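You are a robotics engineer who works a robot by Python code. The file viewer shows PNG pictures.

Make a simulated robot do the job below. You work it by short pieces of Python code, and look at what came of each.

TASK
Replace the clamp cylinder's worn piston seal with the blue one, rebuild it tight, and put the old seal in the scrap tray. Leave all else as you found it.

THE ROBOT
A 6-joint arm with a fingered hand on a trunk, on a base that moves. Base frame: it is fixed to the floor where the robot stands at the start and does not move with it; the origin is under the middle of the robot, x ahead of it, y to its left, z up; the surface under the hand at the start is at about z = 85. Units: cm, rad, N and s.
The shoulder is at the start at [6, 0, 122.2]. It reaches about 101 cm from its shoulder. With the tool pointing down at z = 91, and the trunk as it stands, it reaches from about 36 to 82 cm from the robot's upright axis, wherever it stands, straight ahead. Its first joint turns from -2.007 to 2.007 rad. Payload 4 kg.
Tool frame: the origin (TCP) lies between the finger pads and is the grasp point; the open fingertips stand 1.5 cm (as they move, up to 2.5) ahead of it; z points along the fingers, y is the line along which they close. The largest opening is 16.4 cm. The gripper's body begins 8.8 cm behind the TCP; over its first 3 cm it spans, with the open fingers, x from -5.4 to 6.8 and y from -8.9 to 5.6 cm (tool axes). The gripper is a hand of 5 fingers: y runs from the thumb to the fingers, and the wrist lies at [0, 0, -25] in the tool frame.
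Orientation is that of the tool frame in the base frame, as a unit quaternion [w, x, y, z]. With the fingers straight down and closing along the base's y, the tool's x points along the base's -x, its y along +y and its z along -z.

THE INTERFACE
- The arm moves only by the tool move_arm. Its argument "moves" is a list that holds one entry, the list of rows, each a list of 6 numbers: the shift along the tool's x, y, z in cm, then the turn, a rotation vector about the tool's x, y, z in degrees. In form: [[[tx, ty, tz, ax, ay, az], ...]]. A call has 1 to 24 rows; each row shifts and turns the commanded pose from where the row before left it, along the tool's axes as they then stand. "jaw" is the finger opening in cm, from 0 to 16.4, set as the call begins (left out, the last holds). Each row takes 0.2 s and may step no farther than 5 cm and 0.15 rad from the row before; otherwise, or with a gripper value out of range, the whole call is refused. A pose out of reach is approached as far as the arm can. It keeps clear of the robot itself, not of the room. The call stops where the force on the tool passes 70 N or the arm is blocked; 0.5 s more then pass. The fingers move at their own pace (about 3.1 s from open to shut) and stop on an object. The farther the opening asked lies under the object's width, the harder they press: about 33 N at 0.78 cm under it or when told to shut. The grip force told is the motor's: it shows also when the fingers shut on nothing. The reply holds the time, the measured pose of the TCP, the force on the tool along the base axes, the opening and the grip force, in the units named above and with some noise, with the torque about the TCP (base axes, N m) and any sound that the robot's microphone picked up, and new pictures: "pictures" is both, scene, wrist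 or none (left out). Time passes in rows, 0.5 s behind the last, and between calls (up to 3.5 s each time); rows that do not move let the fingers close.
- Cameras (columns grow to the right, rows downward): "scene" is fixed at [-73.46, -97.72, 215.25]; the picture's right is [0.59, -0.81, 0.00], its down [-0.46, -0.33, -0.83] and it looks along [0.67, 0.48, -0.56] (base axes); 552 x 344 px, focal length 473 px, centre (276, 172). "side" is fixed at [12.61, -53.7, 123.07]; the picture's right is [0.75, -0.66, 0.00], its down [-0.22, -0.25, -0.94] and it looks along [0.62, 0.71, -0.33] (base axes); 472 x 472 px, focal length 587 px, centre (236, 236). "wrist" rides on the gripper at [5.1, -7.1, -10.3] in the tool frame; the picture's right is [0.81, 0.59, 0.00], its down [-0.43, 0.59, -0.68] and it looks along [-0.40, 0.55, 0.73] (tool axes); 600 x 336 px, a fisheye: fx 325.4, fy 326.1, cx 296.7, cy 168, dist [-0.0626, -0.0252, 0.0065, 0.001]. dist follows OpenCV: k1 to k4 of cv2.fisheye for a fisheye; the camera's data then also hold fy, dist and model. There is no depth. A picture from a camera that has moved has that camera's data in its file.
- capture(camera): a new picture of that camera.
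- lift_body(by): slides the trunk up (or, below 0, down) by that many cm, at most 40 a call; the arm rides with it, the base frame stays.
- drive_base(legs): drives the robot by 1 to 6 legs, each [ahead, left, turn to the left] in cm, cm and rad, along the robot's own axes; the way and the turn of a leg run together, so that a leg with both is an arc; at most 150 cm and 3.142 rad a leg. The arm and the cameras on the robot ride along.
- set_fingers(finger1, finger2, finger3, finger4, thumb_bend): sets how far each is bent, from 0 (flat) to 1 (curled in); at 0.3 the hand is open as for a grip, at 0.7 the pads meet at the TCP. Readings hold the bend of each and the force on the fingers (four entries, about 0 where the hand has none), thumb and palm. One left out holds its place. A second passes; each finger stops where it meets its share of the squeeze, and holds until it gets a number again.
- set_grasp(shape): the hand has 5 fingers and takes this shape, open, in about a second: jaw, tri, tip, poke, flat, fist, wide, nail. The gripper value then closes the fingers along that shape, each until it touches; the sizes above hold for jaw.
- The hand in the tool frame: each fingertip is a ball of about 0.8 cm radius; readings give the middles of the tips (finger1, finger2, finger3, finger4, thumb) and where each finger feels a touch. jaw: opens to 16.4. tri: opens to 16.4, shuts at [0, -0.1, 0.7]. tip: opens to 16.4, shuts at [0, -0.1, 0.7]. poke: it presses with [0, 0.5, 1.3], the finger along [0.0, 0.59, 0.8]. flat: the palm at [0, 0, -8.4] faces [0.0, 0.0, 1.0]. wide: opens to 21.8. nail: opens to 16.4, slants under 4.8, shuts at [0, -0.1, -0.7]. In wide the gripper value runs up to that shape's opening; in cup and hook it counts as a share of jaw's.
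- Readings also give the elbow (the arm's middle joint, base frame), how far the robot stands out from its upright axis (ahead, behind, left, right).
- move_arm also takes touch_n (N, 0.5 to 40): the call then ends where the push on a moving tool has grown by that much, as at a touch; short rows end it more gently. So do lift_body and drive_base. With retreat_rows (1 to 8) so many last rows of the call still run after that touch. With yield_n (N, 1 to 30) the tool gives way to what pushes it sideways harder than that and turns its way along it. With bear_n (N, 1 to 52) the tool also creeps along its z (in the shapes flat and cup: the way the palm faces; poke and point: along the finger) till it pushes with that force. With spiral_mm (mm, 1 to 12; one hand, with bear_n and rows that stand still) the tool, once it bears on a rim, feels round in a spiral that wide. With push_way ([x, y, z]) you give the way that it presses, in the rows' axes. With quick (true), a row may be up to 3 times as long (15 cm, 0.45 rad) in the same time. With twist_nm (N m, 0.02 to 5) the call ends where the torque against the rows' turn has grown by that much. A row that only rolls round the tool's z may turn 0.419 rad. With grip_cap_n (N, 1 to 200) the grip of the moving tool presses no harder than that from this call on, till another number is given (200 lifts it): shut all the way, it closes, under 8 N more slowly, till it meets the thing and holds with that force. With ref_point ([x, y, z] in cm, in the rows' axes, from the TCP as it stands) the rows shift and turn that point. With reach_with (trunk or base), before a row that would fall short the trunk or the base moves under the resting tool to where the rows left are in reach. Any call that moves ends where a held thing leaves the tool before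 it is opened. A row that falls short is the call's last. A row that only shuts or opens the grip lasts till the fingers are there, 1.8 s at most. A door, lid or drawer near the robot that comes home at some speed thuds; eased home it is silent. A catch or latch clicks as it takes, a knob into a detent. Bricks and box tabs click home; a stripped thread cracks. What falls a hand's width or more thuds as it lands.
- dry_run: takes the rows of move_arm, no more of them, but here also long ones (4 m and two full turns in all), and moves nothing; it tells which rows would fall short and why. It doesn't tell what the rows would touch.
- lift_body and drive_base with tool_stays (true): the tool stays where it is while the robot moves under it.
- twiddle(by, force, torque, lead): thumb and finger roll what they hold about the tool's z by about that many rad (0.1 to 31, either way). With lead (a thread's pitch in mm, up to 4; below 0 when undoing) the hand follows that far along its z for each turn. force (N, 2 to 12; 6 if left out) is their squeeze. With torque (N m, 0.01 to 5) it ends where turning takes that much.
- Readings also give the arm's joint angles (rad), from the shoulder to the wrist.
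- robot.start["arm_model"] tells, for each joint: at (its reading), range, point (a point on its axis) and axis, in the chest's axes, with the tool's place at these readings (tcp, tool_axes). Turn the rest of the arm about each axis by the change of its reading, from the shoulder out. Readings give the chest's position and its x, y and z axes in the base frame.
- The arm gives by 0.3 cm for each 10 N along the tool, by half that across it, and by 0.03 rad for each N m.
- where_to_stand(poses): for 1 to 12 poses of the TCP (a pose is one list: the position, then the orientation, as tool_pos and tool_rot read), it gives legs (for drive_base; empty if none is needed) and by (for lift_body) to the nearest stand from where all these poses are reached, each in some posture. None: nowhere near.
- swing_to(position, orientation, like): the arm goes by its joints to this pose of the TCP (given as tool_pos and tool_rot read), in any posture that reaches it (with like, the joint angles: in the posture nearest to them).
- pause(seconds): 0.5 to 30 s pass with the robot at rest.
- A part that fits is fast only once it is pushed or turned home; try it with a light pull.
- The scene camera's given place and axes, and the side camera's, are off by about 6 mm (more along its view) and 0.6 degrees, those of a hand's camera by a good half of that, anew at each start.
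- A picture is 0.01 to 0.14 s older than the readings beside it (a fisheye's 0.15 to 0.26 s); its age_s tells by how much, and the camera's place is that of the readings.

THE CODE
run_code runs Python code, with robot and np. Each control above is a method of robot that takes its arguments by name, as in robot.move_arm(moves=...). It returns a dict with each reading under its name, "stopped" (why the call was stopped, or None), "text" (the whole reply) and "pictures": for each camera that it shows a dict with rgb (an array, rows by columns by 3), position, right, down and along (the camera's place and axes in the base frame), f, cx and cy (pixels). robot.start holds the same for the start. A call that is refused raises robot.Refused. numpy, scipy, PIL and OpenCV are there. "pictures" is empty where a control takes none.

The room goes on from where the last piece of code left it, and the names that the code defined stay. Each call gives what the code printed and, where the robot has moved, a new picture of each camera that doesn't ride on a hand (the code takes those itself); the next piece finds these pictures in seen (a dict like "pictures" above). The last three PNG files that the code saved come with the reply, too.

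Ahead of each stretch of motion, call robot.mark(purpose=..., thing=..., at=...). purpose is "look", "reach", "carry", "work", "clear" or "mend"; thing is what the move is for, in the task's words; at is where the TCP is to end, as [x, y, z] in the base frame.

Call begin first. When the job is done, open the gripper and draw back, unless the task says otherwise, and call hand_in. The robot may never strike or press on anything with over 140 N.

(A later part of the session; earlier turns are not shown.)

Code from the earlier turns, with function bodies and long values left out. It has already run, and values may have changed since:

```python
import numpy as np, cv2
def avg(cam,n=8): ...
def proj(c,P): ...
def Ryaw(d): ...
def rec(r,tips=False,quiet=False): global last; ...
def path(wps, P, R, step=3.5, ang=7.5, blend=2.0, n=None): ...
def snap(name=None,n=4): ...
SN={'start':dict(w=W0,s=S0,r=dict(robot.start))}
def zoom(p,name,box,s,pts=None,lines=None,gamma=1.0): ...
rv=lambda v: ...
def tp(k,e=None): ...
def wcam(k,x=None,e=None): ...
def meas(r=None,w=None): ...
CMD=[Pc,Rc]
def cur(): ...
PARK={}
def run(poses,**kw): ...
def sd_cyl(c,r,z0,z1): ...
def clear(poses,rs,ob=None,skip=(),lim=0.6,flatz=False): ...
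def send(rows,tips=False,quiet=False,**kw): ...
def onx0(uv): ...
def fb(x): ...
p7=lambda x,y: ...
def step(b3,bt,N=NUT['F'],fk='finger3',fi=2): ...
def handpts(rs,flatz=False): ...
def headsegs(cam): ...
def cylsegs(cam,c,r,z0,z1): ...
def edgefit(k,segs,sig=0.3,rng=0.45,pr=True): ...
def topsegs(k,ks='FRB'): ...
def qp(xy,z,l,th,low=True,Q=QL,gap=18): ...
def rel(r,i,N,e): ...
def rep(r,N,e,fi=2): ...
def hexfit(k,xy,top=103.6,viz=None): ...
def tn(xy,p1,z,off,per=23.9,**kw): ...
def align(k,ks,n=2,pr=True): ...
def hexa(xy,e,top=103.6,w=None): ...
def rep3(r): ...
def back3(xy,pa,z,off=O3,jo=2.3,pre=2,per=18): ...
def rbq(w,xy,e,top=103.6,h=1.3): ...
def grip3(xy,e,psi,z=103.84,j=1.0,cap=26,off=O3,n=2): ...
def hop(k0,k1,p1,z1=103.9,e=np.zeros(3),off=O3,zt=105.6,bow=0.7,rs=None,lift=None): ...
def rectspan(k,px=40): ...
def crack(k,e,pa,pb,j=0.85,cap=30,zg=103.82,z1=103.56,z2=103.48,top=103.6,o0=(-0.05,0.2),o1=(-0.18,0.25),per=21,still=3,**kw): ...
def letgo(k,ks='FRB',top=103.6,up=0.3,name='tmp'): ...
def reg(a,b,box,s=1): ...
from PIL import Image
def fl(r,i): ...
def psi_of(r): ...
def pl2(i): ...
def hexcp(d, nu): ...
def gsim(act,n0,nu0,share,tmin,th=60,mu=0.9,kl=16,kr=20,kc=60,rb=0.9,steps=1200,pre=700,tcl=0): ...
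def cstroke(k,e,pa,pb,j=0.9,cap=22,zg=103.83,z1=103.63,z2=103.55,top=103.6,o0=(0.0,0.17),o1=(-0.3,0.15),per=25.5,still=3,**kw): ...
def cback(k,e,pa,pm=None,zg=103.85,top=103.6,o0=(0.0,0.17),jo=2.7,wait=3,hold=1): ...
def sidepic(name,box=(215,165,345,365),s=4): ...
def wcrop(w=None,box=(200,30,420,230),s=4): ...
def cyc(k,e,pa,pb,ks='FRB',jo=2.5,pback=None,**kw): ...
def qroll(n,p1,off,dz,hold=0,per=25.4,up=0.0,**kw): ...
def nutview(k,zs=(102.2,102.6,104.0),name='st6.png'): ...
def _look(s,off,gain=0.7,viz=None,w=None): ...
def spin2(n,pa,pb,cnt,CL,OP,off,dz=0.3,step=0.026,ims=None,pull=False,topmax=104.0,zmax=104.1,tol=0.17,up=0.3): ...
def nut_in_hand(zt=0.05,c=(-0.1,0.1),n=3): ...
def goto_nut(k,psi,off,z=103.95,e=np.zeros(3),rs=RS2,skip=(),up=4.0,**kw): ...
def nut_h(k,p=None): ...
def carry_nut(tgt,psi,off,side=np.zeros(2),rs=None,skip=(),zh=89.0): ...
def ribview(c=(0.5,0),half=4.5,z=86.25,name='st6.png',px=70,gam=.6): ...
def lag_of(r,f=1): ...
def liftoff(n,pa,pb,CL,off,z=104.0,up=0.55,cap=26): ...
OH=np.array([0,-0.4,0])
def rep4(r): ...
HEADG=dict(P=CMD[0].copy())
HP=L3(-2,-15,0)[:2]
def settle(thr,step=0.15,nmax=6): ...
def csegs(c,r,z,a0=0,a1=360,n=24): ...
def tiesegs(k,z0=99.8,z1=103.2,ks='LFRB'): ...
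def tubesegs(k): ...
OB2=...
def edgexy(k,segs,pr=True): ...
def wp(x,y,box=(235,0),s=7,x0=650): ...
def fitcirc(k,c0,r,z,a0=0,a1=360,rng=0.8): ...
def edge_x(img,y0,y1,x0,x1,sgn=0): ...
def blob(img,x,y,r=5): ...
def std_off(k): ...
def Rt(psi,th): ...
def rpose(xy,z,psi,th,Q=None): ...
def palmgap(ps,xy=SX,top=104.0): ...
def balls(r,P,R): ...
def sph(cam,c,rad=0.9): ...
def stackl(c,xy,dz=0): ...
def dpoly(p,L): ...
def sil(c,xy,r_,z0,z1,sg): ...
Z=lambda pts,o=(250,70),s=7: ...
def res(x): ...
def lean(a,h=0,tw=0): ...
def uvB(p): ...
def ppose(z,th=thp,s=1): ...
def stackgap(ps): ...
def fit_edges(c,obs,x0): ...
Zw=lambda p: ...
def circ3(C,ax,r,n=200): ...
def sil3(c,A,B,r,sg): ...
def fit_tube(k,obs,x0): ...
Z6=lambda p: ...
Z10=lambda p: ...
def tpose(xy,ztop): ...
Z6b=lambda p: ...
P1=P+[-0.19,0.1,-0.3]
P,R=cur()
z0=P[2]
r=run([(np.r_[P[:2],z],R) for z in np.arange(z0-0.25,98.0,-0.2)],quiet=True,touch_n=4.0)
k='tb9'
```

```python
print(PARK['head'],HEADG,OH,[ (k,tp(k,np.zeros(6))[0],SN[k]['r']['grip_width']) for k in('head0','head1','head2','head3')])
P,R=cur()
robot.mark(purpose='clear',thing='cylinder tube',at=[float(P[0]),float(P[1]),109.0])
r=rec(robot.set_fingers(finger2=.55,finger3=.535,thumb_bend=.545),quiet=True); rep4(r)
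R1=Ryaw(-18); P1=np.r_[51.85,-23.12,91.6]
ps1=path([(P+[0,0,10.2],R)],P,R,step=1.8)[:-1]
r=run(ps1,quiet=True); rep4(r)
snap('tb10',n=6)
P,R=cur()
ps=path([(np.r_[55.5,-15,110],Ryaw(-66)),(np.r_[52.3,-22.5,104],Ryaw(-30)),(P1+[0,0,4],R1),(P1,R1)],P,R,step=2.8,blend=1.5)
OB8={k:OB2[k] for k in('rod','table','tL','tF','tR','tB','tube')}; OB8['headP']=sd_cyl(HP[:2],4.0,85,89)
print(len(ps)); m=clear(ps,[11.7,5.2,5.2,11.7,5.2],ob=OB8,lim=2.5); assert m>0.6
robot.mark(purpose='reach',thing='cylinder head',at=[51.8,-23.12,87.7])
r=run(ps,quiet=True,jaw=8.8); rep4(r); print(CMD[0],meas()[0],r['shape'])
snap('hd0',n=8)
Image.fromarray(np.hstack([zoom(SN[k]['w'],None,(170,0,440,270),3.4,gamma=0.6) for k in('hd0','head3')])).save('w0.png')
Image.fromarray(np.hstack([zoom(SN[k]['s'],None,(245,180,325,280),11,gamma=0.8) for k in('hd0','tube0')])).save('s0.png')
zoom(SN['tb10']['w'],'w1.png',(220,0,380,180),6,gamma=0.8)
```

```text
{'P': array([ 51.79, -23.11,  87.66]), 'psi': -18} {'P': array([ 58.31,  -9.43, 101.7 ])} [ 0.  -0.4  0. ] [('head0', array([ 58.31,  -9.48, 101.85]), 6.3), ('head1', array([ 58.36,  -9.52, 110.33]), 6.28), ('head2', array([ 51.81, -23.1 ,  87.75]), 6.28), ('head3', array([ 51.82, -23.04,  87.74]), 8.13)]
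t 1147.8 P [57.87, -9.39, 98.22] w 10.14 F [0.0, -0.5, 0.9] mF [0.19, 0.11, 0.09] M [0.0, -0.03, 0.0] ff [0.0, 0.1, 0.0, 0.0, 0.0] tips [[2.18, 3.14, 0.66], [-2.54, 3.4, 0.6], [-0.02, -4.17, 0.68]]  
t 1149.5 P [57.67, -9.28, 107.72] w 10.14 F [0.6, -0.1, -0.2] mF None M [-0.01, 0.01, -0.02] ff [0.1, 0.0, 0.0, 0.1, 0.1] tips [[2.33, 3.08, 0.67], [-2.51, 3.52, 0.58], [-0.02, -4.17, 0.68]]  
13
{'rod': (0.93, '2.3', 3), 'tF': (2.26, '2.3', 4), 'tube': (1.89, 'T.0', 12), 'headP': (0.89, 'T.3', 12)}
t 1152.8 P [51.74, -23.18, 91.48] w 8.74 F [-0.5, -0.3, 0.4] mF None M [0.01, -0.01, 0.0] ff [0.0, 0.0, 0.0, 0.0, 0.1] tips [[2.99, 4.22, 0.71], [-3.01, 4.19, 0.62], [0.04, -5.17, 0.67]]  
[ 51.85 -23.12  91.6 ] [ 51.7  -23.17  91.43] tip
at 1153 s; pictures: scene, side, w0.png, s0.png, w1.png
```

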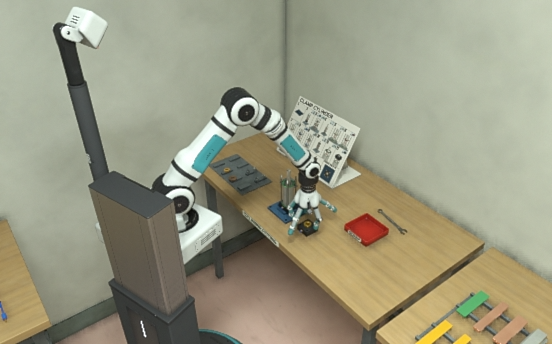

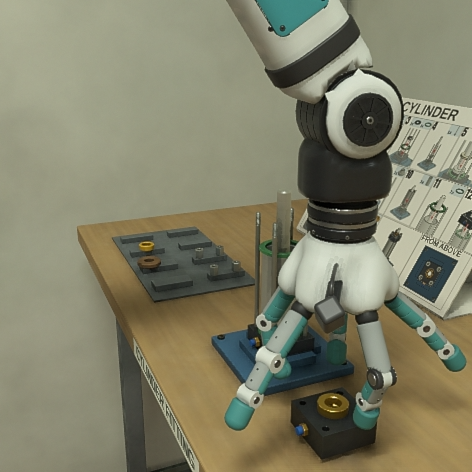

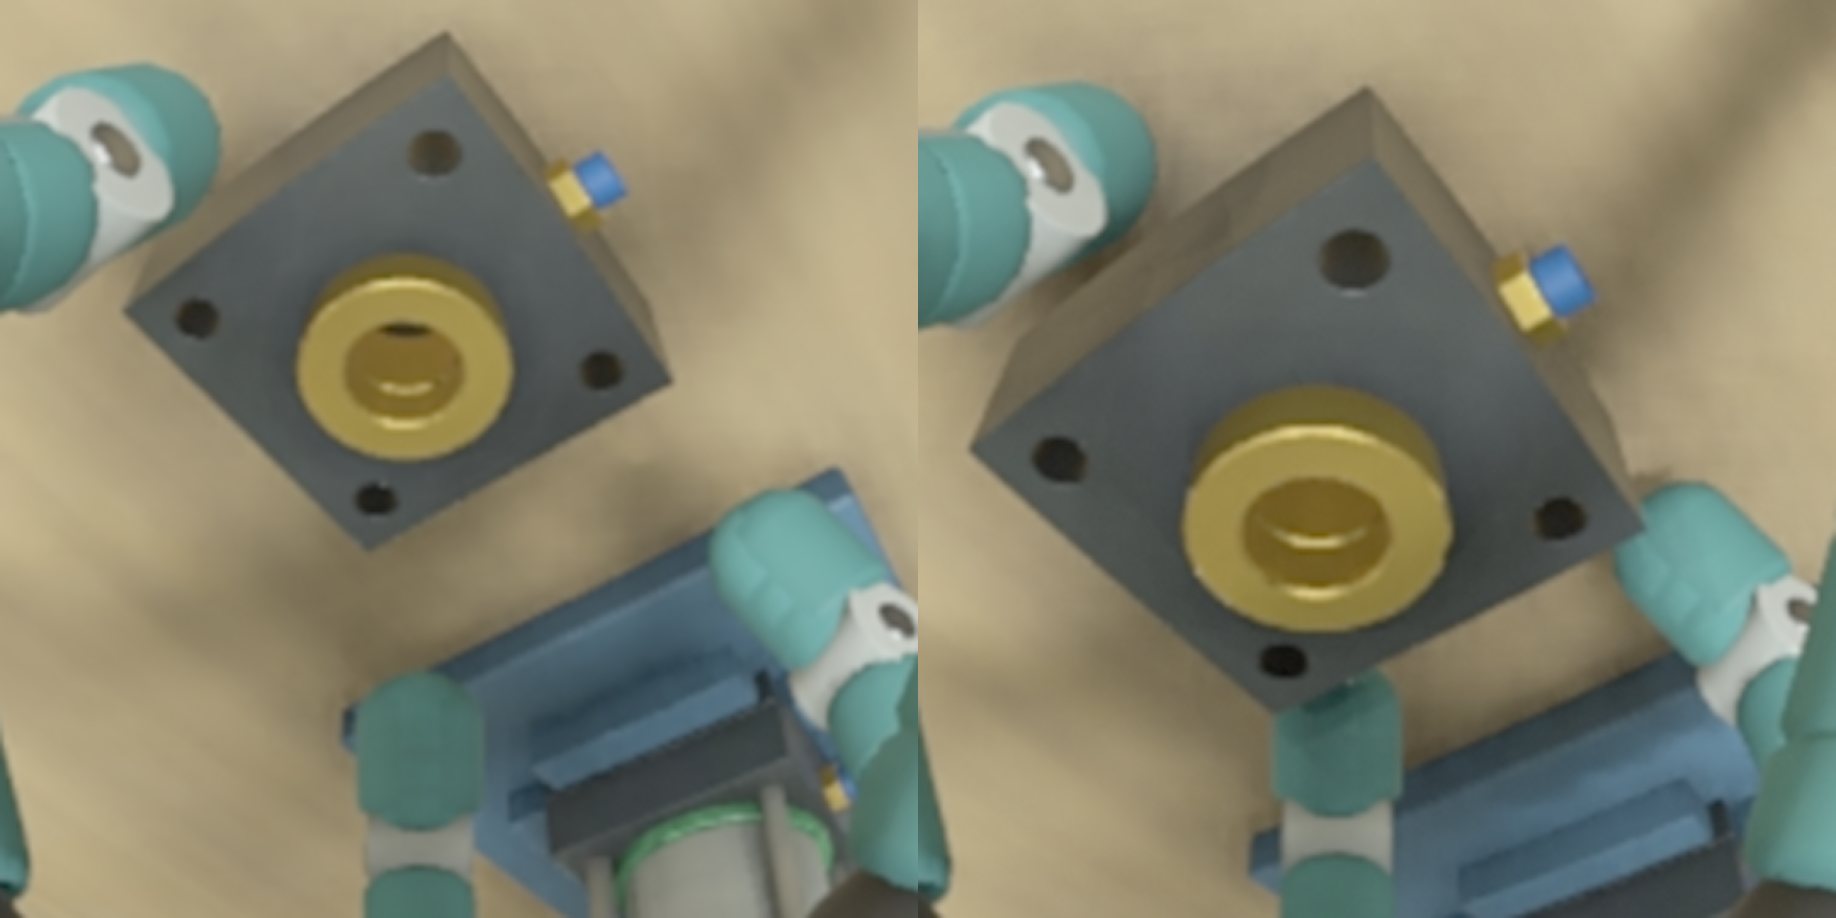

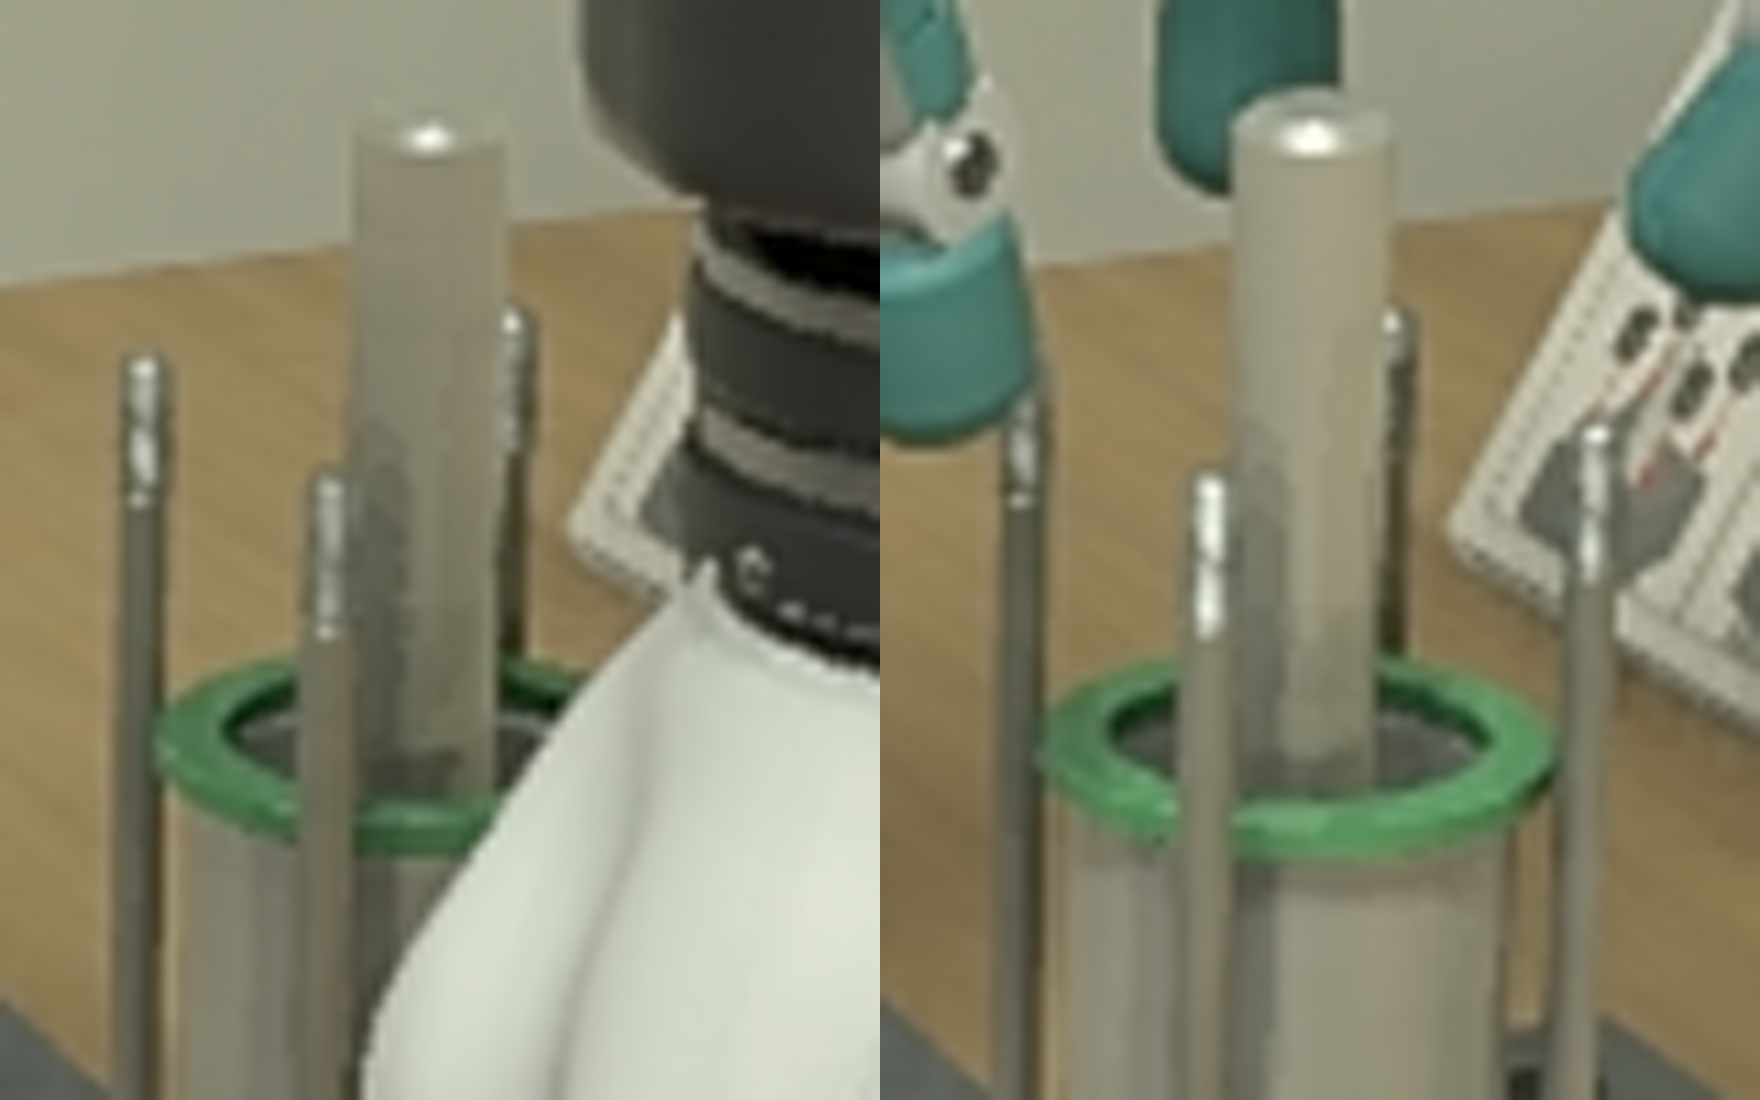

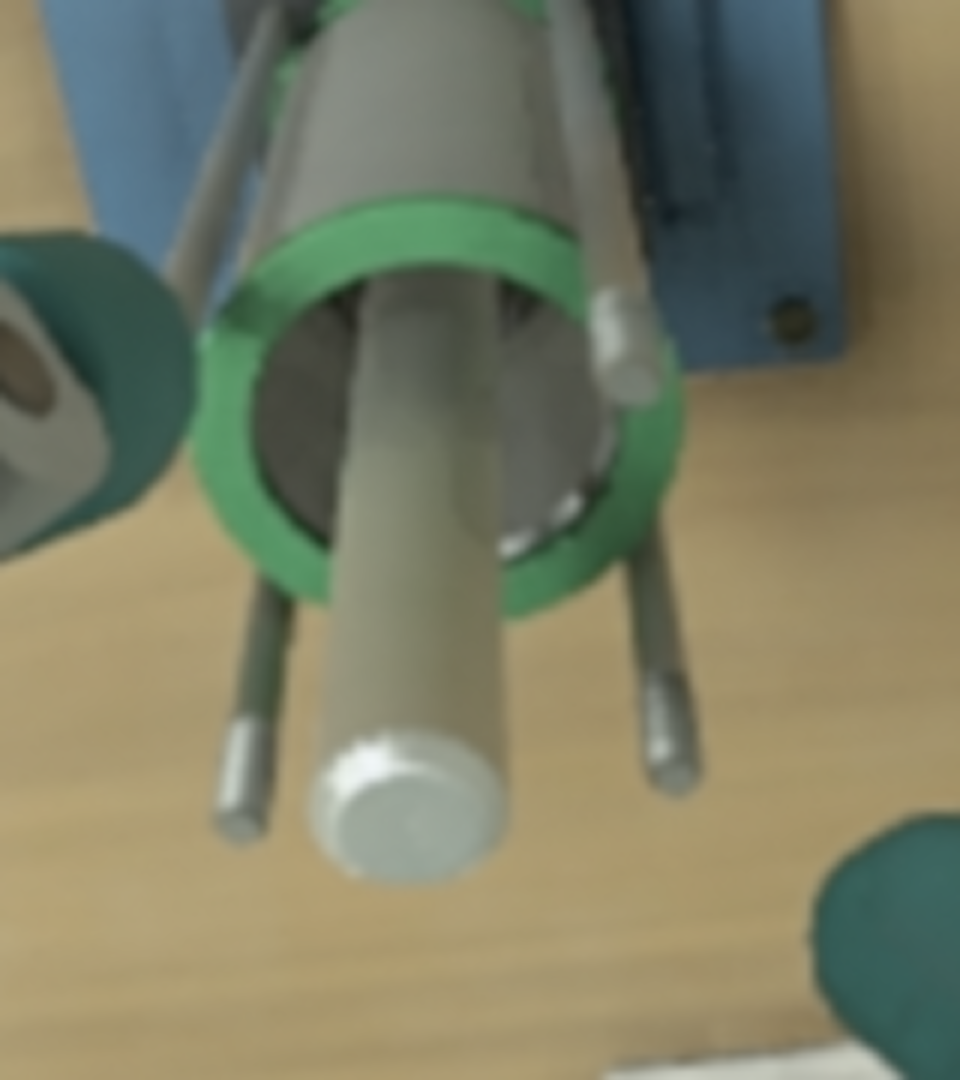

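```python
import inspect
print([k for k in SN.keys() if 'head' in k])
for k in ['head0','head1','head2','head3','hd0']:
    r=SN[k]['r']; print(k,r['tool_pos'],r['tool_rot'],r.get('opening'),r['force'],tp(k)[0])
ims=[zoom(SN[k]['w'],None,(150,20,480,336),2.2) for k in ['head0','head1','head2','hd0']]
Image.fromarray(np.vstack([np.hstack(ims[:2]),np.hstack(ims[2:])])).save('a.png')
d=snap('hd0b')
zoom(d['s'],'b.png',(0,0,472,472),2.5)
sc=avg('scene',3); zoom(sc,'c.png',(0,0,552,344),3)
```

```text
['head0', 'head1', 'head2', 'head3']
head0 [58.45, -9.46, 101.82] [-0.001, 0.157, 0.988, 0.0] None [0.3, 1.0, 0.6] [ 58.31  -9.48 101.85]
head1 [58.4, -9.65, 110.33] [-0.001, 0.157, 0.988, 0.0] None [-0.9, 0.2, -2.5] [ 58.36  -9.52 110.33]
head2 [51.91, -23.16, 87.7] [-0.001, 0.157, 0.988, 0.0] None [0.0, 2.0, 1.5] [ 51.81 -23.1   87.75]
head3 [51.85, -23.2, 87.83] [-0.001, 0.157, 0.988, 0.0] None [0.3, -0.4, -0.4] [ 51.82 -23.04  87.74]
hd0 [51.74, -23.18, 91.48] [0.002, 0.158, 0.987, -0.002] None [-0.5, -0.3, 0.4] [ 51.7  -23.17  91.43]
at 1153 s; pictures: a.png, b.png, c.png
```

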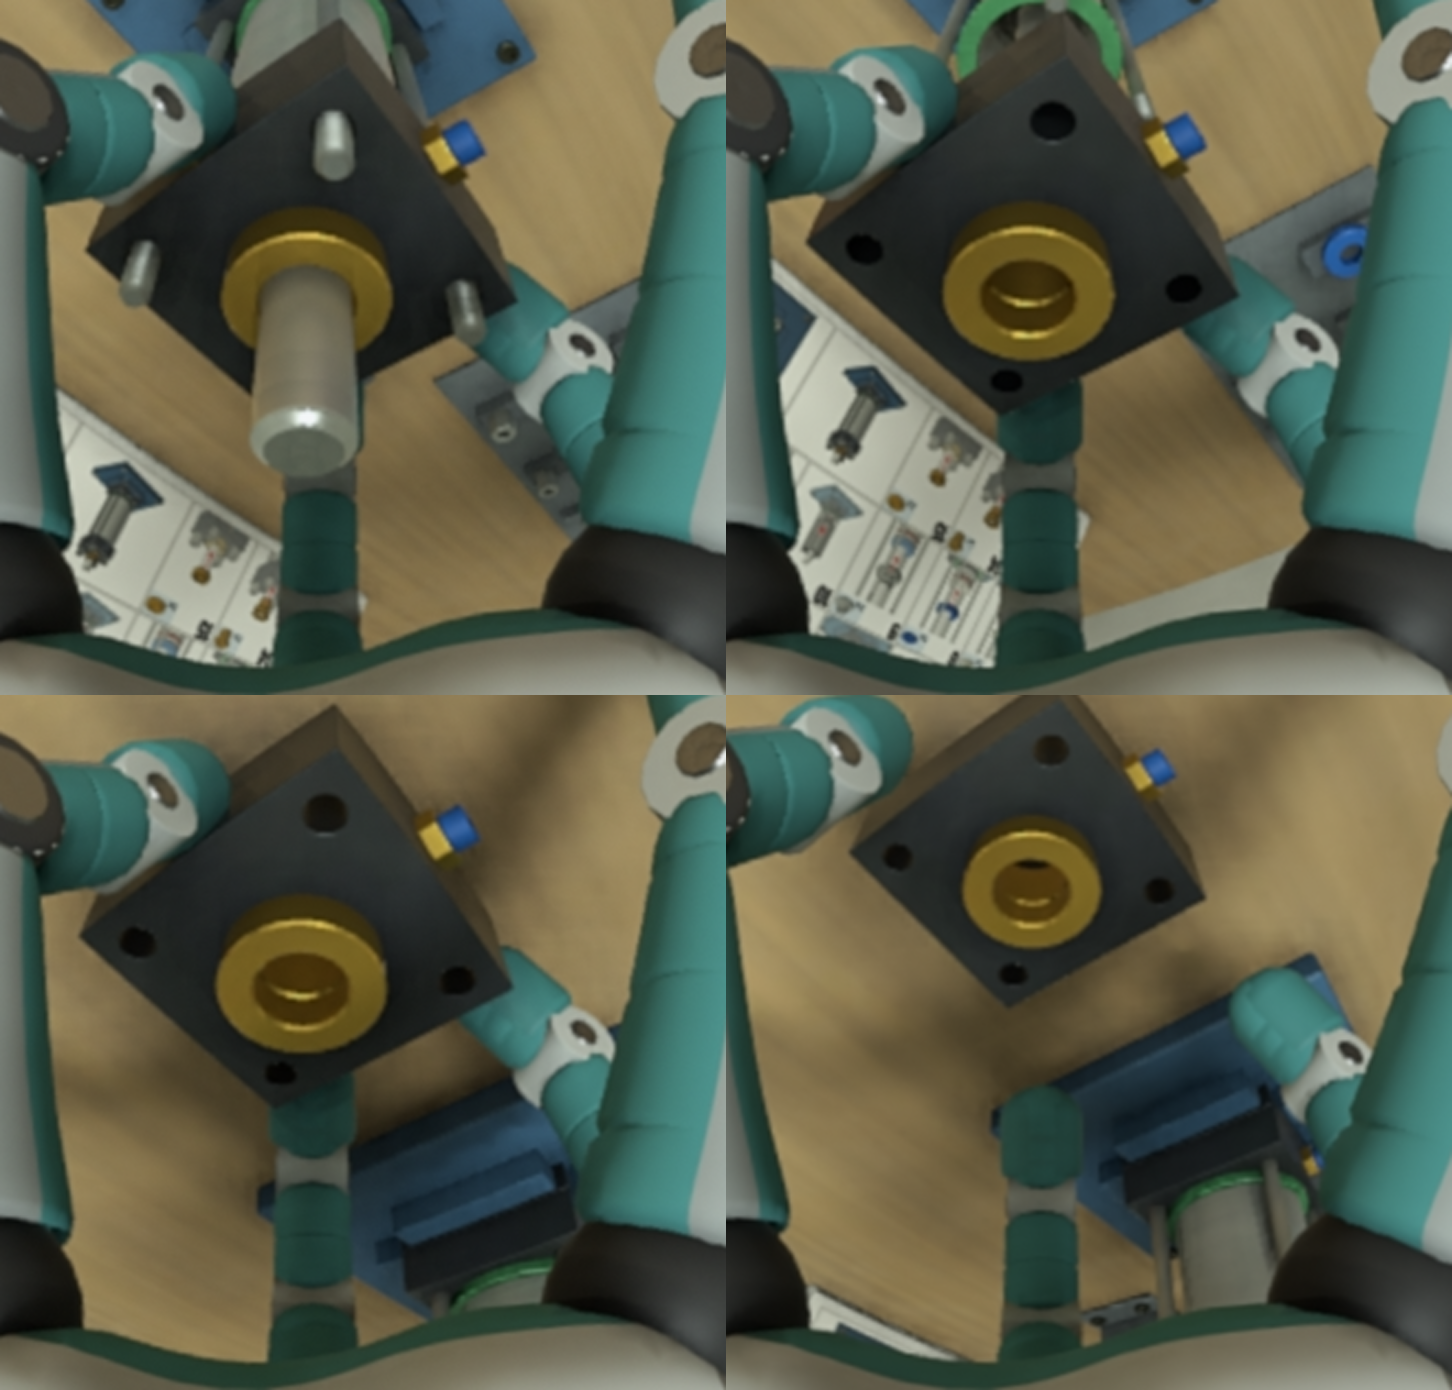

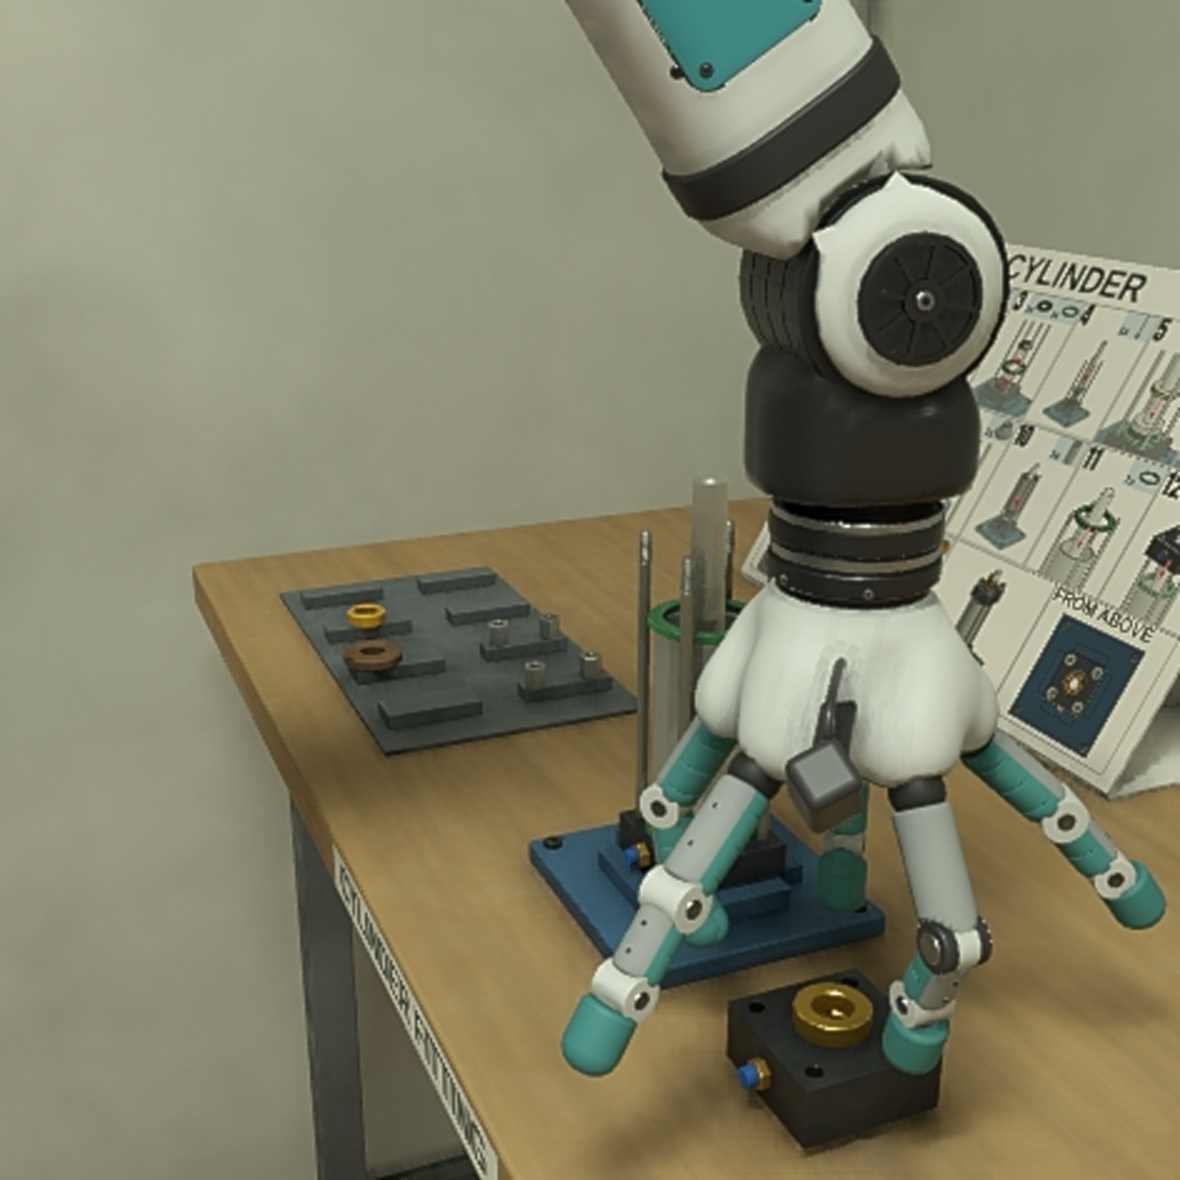

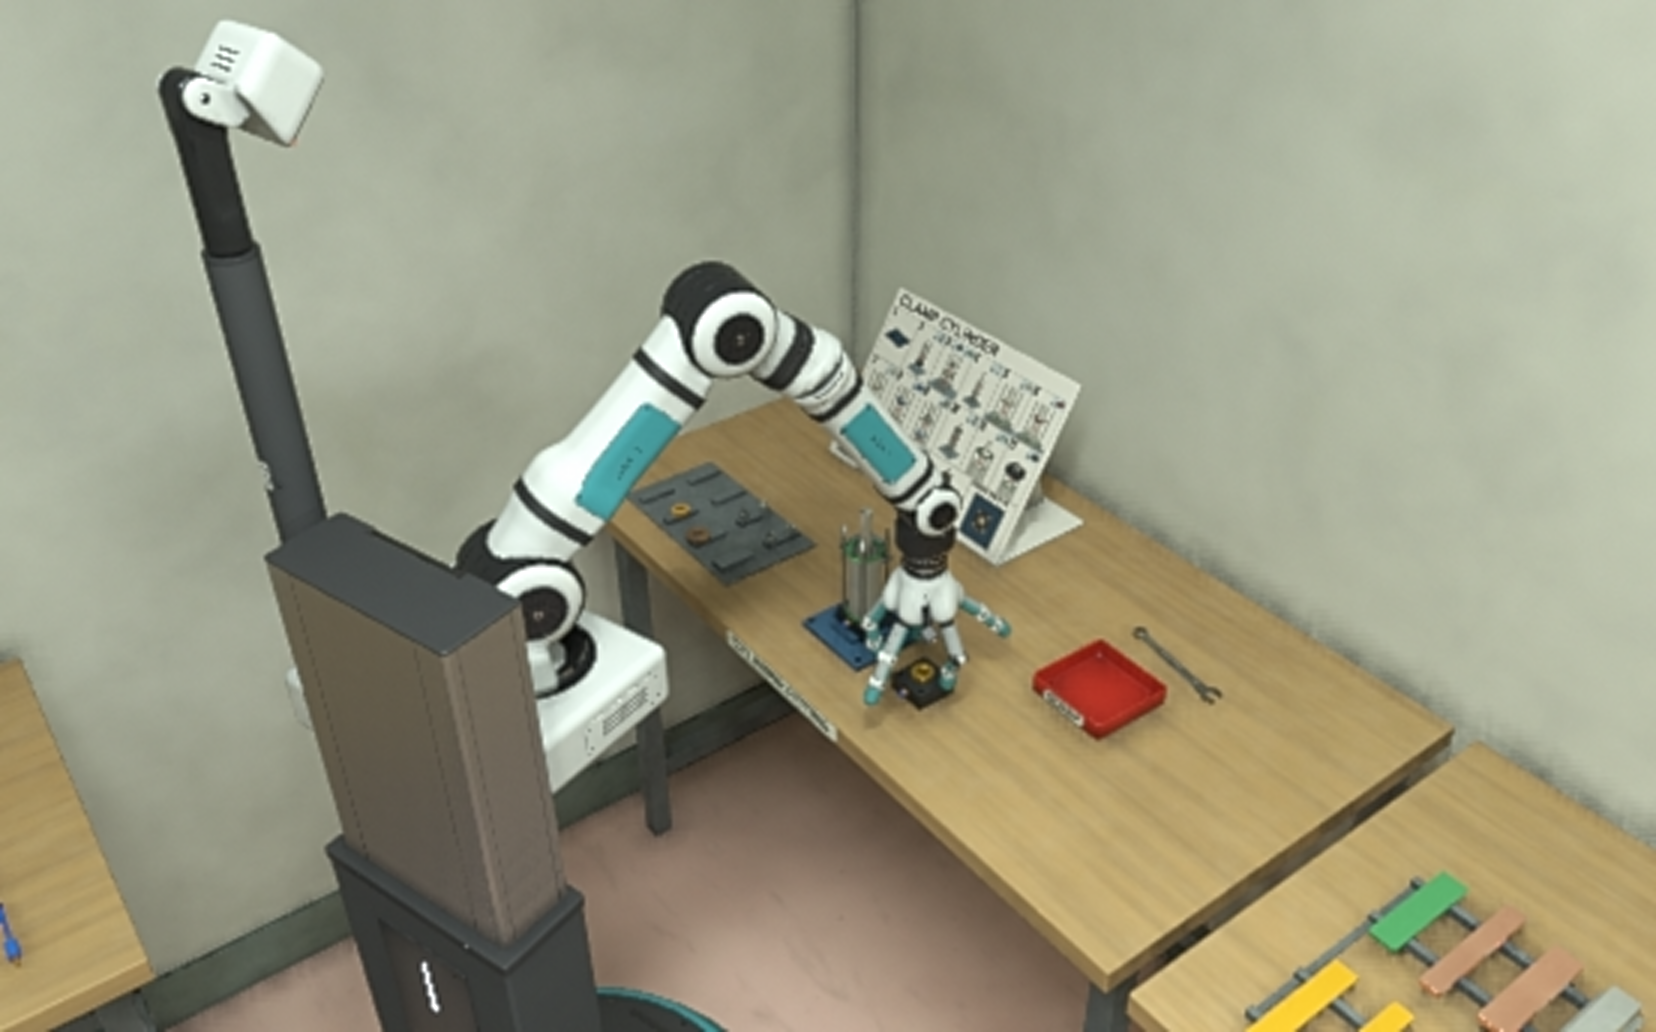

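```python
def holecen(k,guess,rad=9):
    a=SN[k]['w']['f32'] if 'f32' in SN[k]['w'] else SN[k]['w']['rgb'].astype(np.float32)
    g=a.mean(2); out=[]
    for q in guess:
        q=np.array(q,float)
        for it in range(3):
            yy,xx=np.mgrid[0:g.shape[0],0:g.shape[1]]
            d=np.hypot(xx+0.5-q[0],yy+0.5-q[1]); m=d<rad+3; ring=(d>rad+3)&(d<rad+5)
            bg=np.median(g[ring]); lo=np.percentile(g[m],10)
            w=np.clip((bg-g)/(bg-lo),0,1)*m; w=np.where(w>0.35,1.0,w/0.35*(w>0.2))
            q=np.array([(w*(xx+0.5)).sum(),(w*(yy+0.5)).sum()])/w.sum()
        out.append(q)
    return np.array(out)
def z2p(pts,ox,oy): return np.array([[ (x-ox)/2.2+150,(y-oy)/2.2+20] for x,y in pts])
HG={'head1':z2p([(1052,121),(864,249),(1006,381),(1183,288)],726,0),
    'head2':z2p([(325,813),(137,942),(280,1073),(457,981)],0,695),
    'hd0':z2p([(1051,749),(897,857),(1013,974),(1158,890)],726,695)}
from scipy.optimize import least_squares
def headfit(k,px,free_tilt=True,z0=None):
    c=wcam(k); P,R=tp(k)
    loc=np.array([[1,-1],[-1,-1],[-1,1],[1,1]])*2.12  # tool x,y
    def mod(x):
        Rh=rv([x[3],x[4],x[5]]); return x[:3]+np.c_[loc,np.zeros(4)]@Rh.T
    def res(x):
        e=(proj(c,P+mod(x)@R.T)-px).ravel()
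        return np.r_[e,x[3]/(3 if free_tilt else .05),x[4]/(3 if free_tilt else .05)]
    s_=least_squares(res,[0,-.4,-.35 if z0 is None else z0,0,0,0]); return s_.x,np.abs(s_.fun).max(),P+R@s_.x[:3]
for k in HG:
    px=holecen(k,HG[k],rad=8 if k!='hd0' else 6); print(k,px.round(1).tolist())
    for ft in (True,False): print('  ',headfit(k,px,ft,z0=3.3 if k=='hd0' else None))
```

```text
head1 [[298.7, 75.1], [213.1, 133.3], [277.8, 193.4], [358.2, 151.5]]
   (array([ 0.08, -0.62, -0.44, -0.74, -0.38, -0.22]), np.float64(0.24721316034409754), array([ 58.09, -10.09, 110.76]))
   (array([ 0.1 , -0.65, -0.48, -0.  , -0.  , -0.18]), np.float64(0.5159388689988589), array([ 58.07, -10.11, 110.81]))
head2 [[298.0, 73.6], [212.6, 132.4], [278.9, 190.0], [357.5, 149.9]]
   (array([ 0.1 , -0.67, -0.38,  0.37,  0.78, -0.71]), np.float64(0.758678977725765), array([ 51.51, -23.7 ,  88.13]))
   (array([ 0.08, -0.64, -0.34,  0.  ,  0.  , -0.61]), np.float64(0.9309533343665635), array([ 51.54, -23.68,  88.09]))
hd0 [[298.1, 45.2], [228.1, 93.7], [280.7, 147.1], [347.0, 109.2]]
   (array([-0.03, -0.47,  3.12,  0.07,  0.16, -0.25]), np.float64(0.16642031147557645), array([ 51.59, -23.64,  88.31]))
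   (array([-0.03, -0.47,  3.13,  0.  ,  0.  , -0.23]), np.float64(0.18051250247106054), array([ 51.59, -23.64,  88.3 ]))
at 1153 s; pictures: none, as the robot has not moved
```

```python
R18=Ryaw(-18)
robot.mark(purpose='reach',thing='cylinder head',at=[51.85,-23.06,87.75])
P,R=cur()
r=run(path([([51.97,-23.0,87.88],R18)],P,R,step=1.6),jaw=7.6)
print(r['tool_pos'],r['force'])
r=send([[0,0,0,0,0,0]]*3,jaw=5.6,grip_cap_n=18)
d=snap('hd1'); print(tp('hd1')[0],r['force'])
px=holecen('hd1',HG['head2'],8); print(px.round(1).tolist()); print(headfit('hd1',px))
ims=[zoom(SN[k]['w'],None,(150,20,480,336),2.2) for k in ['head0','hd1']]
Image.fromarray(np.hstack(ims)).save('a.png')
```

```text
t 1153.9 P [ 51.87 -23.03  87.76] rv [ -0.12  -0.12 -18.19] F [0.2, 0.1, -1.0] M [-0.03, -0.02, -0.02] w 7.49 g 0.1 ff [0.0, 0.0, 0.0, 0.1, 0.1, 0.1] STOP: None
[51.87, -23.03, 87.76] [0.2, 0.1, -1.0]
t 1155.8 P [ 51.87 -23.07  87.72] rv [ -0.23  -0.23 -18.19] F [0.1, -0.9, 0.2] M [-0.06, 0.04, -0.02] w 6.33 g 18.1 ff [0.0, 8.4, 8.4, 0.1, 17.5, 0.1] STOP: None
   extra {'mean force': [-0.52, -0.39, 0.07], 'touch': [None, [2.14, 2.61, 0.56], [-2.18, 2.63, 0.69], None, [0.04, -3.36, 0.71]]}
[ 51.87 -22.96  87.73] [0.1, -0.9, 0.2]
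[[299.6, 78.2], [214.0, 136.0], [279.1, 193.5], [359.2, 153.7]]
(array([ 0.08, -0.54, -0.49,  0.41,  0.81, -0.47]), np.float64(0.36452478930598886), array([ 51.62, -23.45,  88.23]))
at 1156 s; pictures: scene, side, a.png
```

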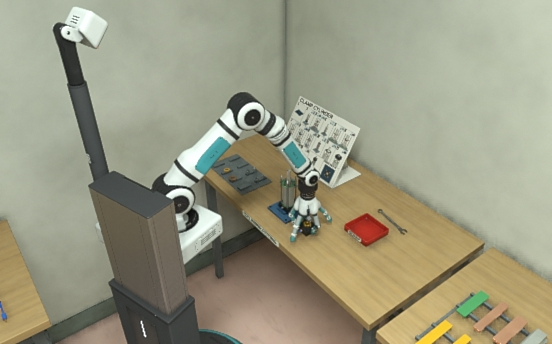

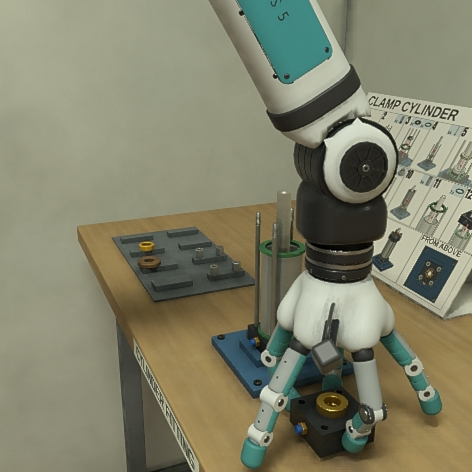

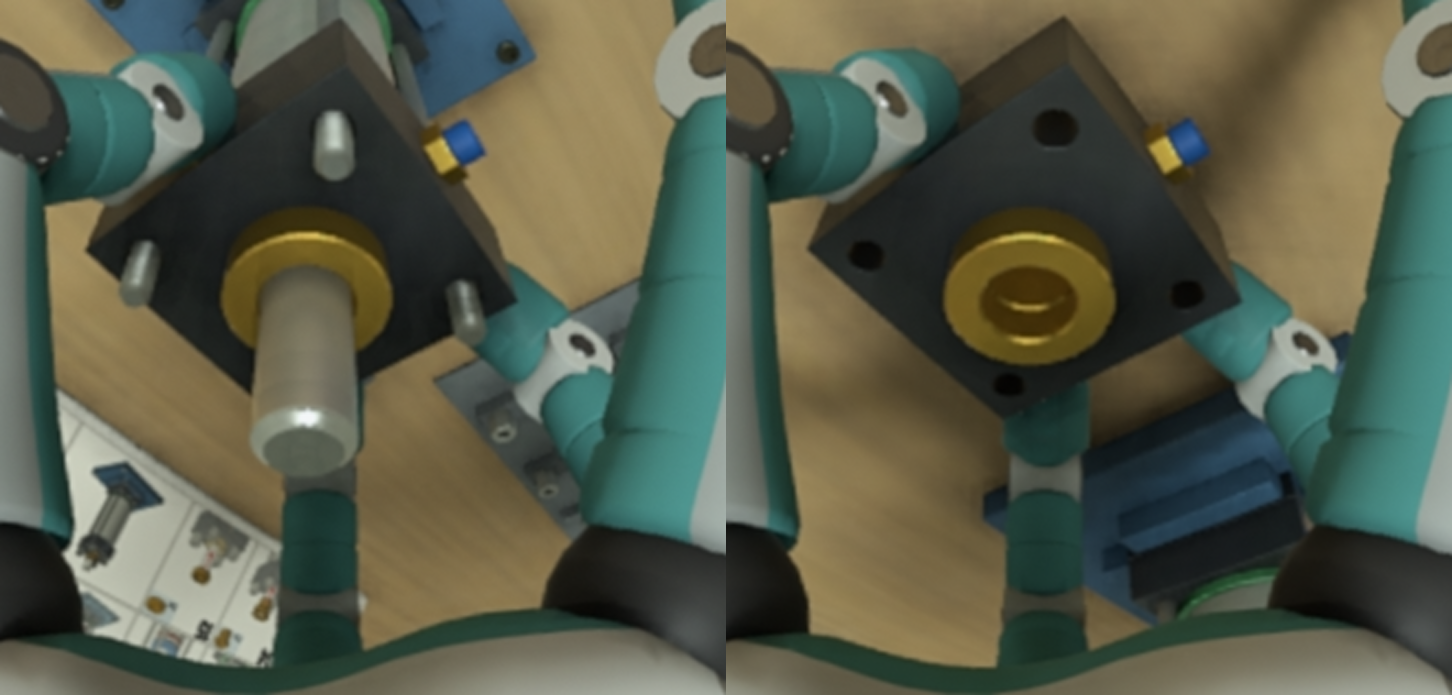

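```python
robot.mark(purpose='carry',thing='cylinder head',at=[58.31,-9.48,101.85])
P,R=cur()
ps=path([([52.1,-22.8,100],R18),([53.2,-20.3,110.6],R18),([57.6,-11.2,111.0],R18),([58.43,-9.42,109.7],R18)],P,R,step=3.5,blend=2.5)
print(np.array([p for p,_ in ps]).round(1))
r=run(ps)
d=snap('hd2'); print(tp('hd2')[0],r['force'])
px=holecen('hd2',HG['head1'],8); print(px.round(1).tolist()); print(headfit('hd2',px))
ims=[zoom(SN[k]['w'],None,(150,0,480,316),2.2) for k in ['head1','hd2']]
Image.fromarray(np.hstack(ims)).save('a.png')
ims=[zoom(SN[k]['s'],None,(220,100,360,300),6) for k in ['head1','hd2']]
Image.fromarray(np.hstack(ims)).save('b.png')
```

```text
[[ 52.  -23.   89.5]
 [ 52.  -22.9  92.7]
 [ 52.1 -22.9  96. ]
 [ 52.1 -22.7  99.2]
 [ 52.3 -22.2 102.3]
 [ 52.7 -21.5 105.5]
 [ 53.  -20.7 108.6]
 [ 53.8 -19.1 110.4]
 [ 55.1 -16.3 110.8]
 [ 56.5 -13.4 110.9]
 [ 57.8 -10.7 110.5]
 [ 58.4  -9.4 109.7]]
t 1159.1 P [ 58.2   -9.51 109.58] rv [ -0.23  -0.23 -18.19] F [-0.4, 0.7, -2.7] M [0.0, -0.01, -0.01] w 6.27 g 18.2 ff [0.0, 9.7, 9.8, 0.0, 19.7, 0.0] STOP: None
   extra {'touch': [None, [2.29, 2.5, 0.66], [-2.25, 2.51, 0.53], None, [0.06, -3.49, 0.75]]}
[ 58.14  -9.31 109.58] [-0.4, 0.7, -2.7]
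[[297.7, 75.7], [212.3, 133.7], [277.3, 193.5], [357.8, 152.1]]
(array([ 0.06, -0.64, -0.47, -0.62,  0.19, -0.33]), np.float64(0.20591589176719416), array([ 57.88,  -9.9 , 110.05]))
at 1159 s; pictures: scene, side, a.png, b.png
```

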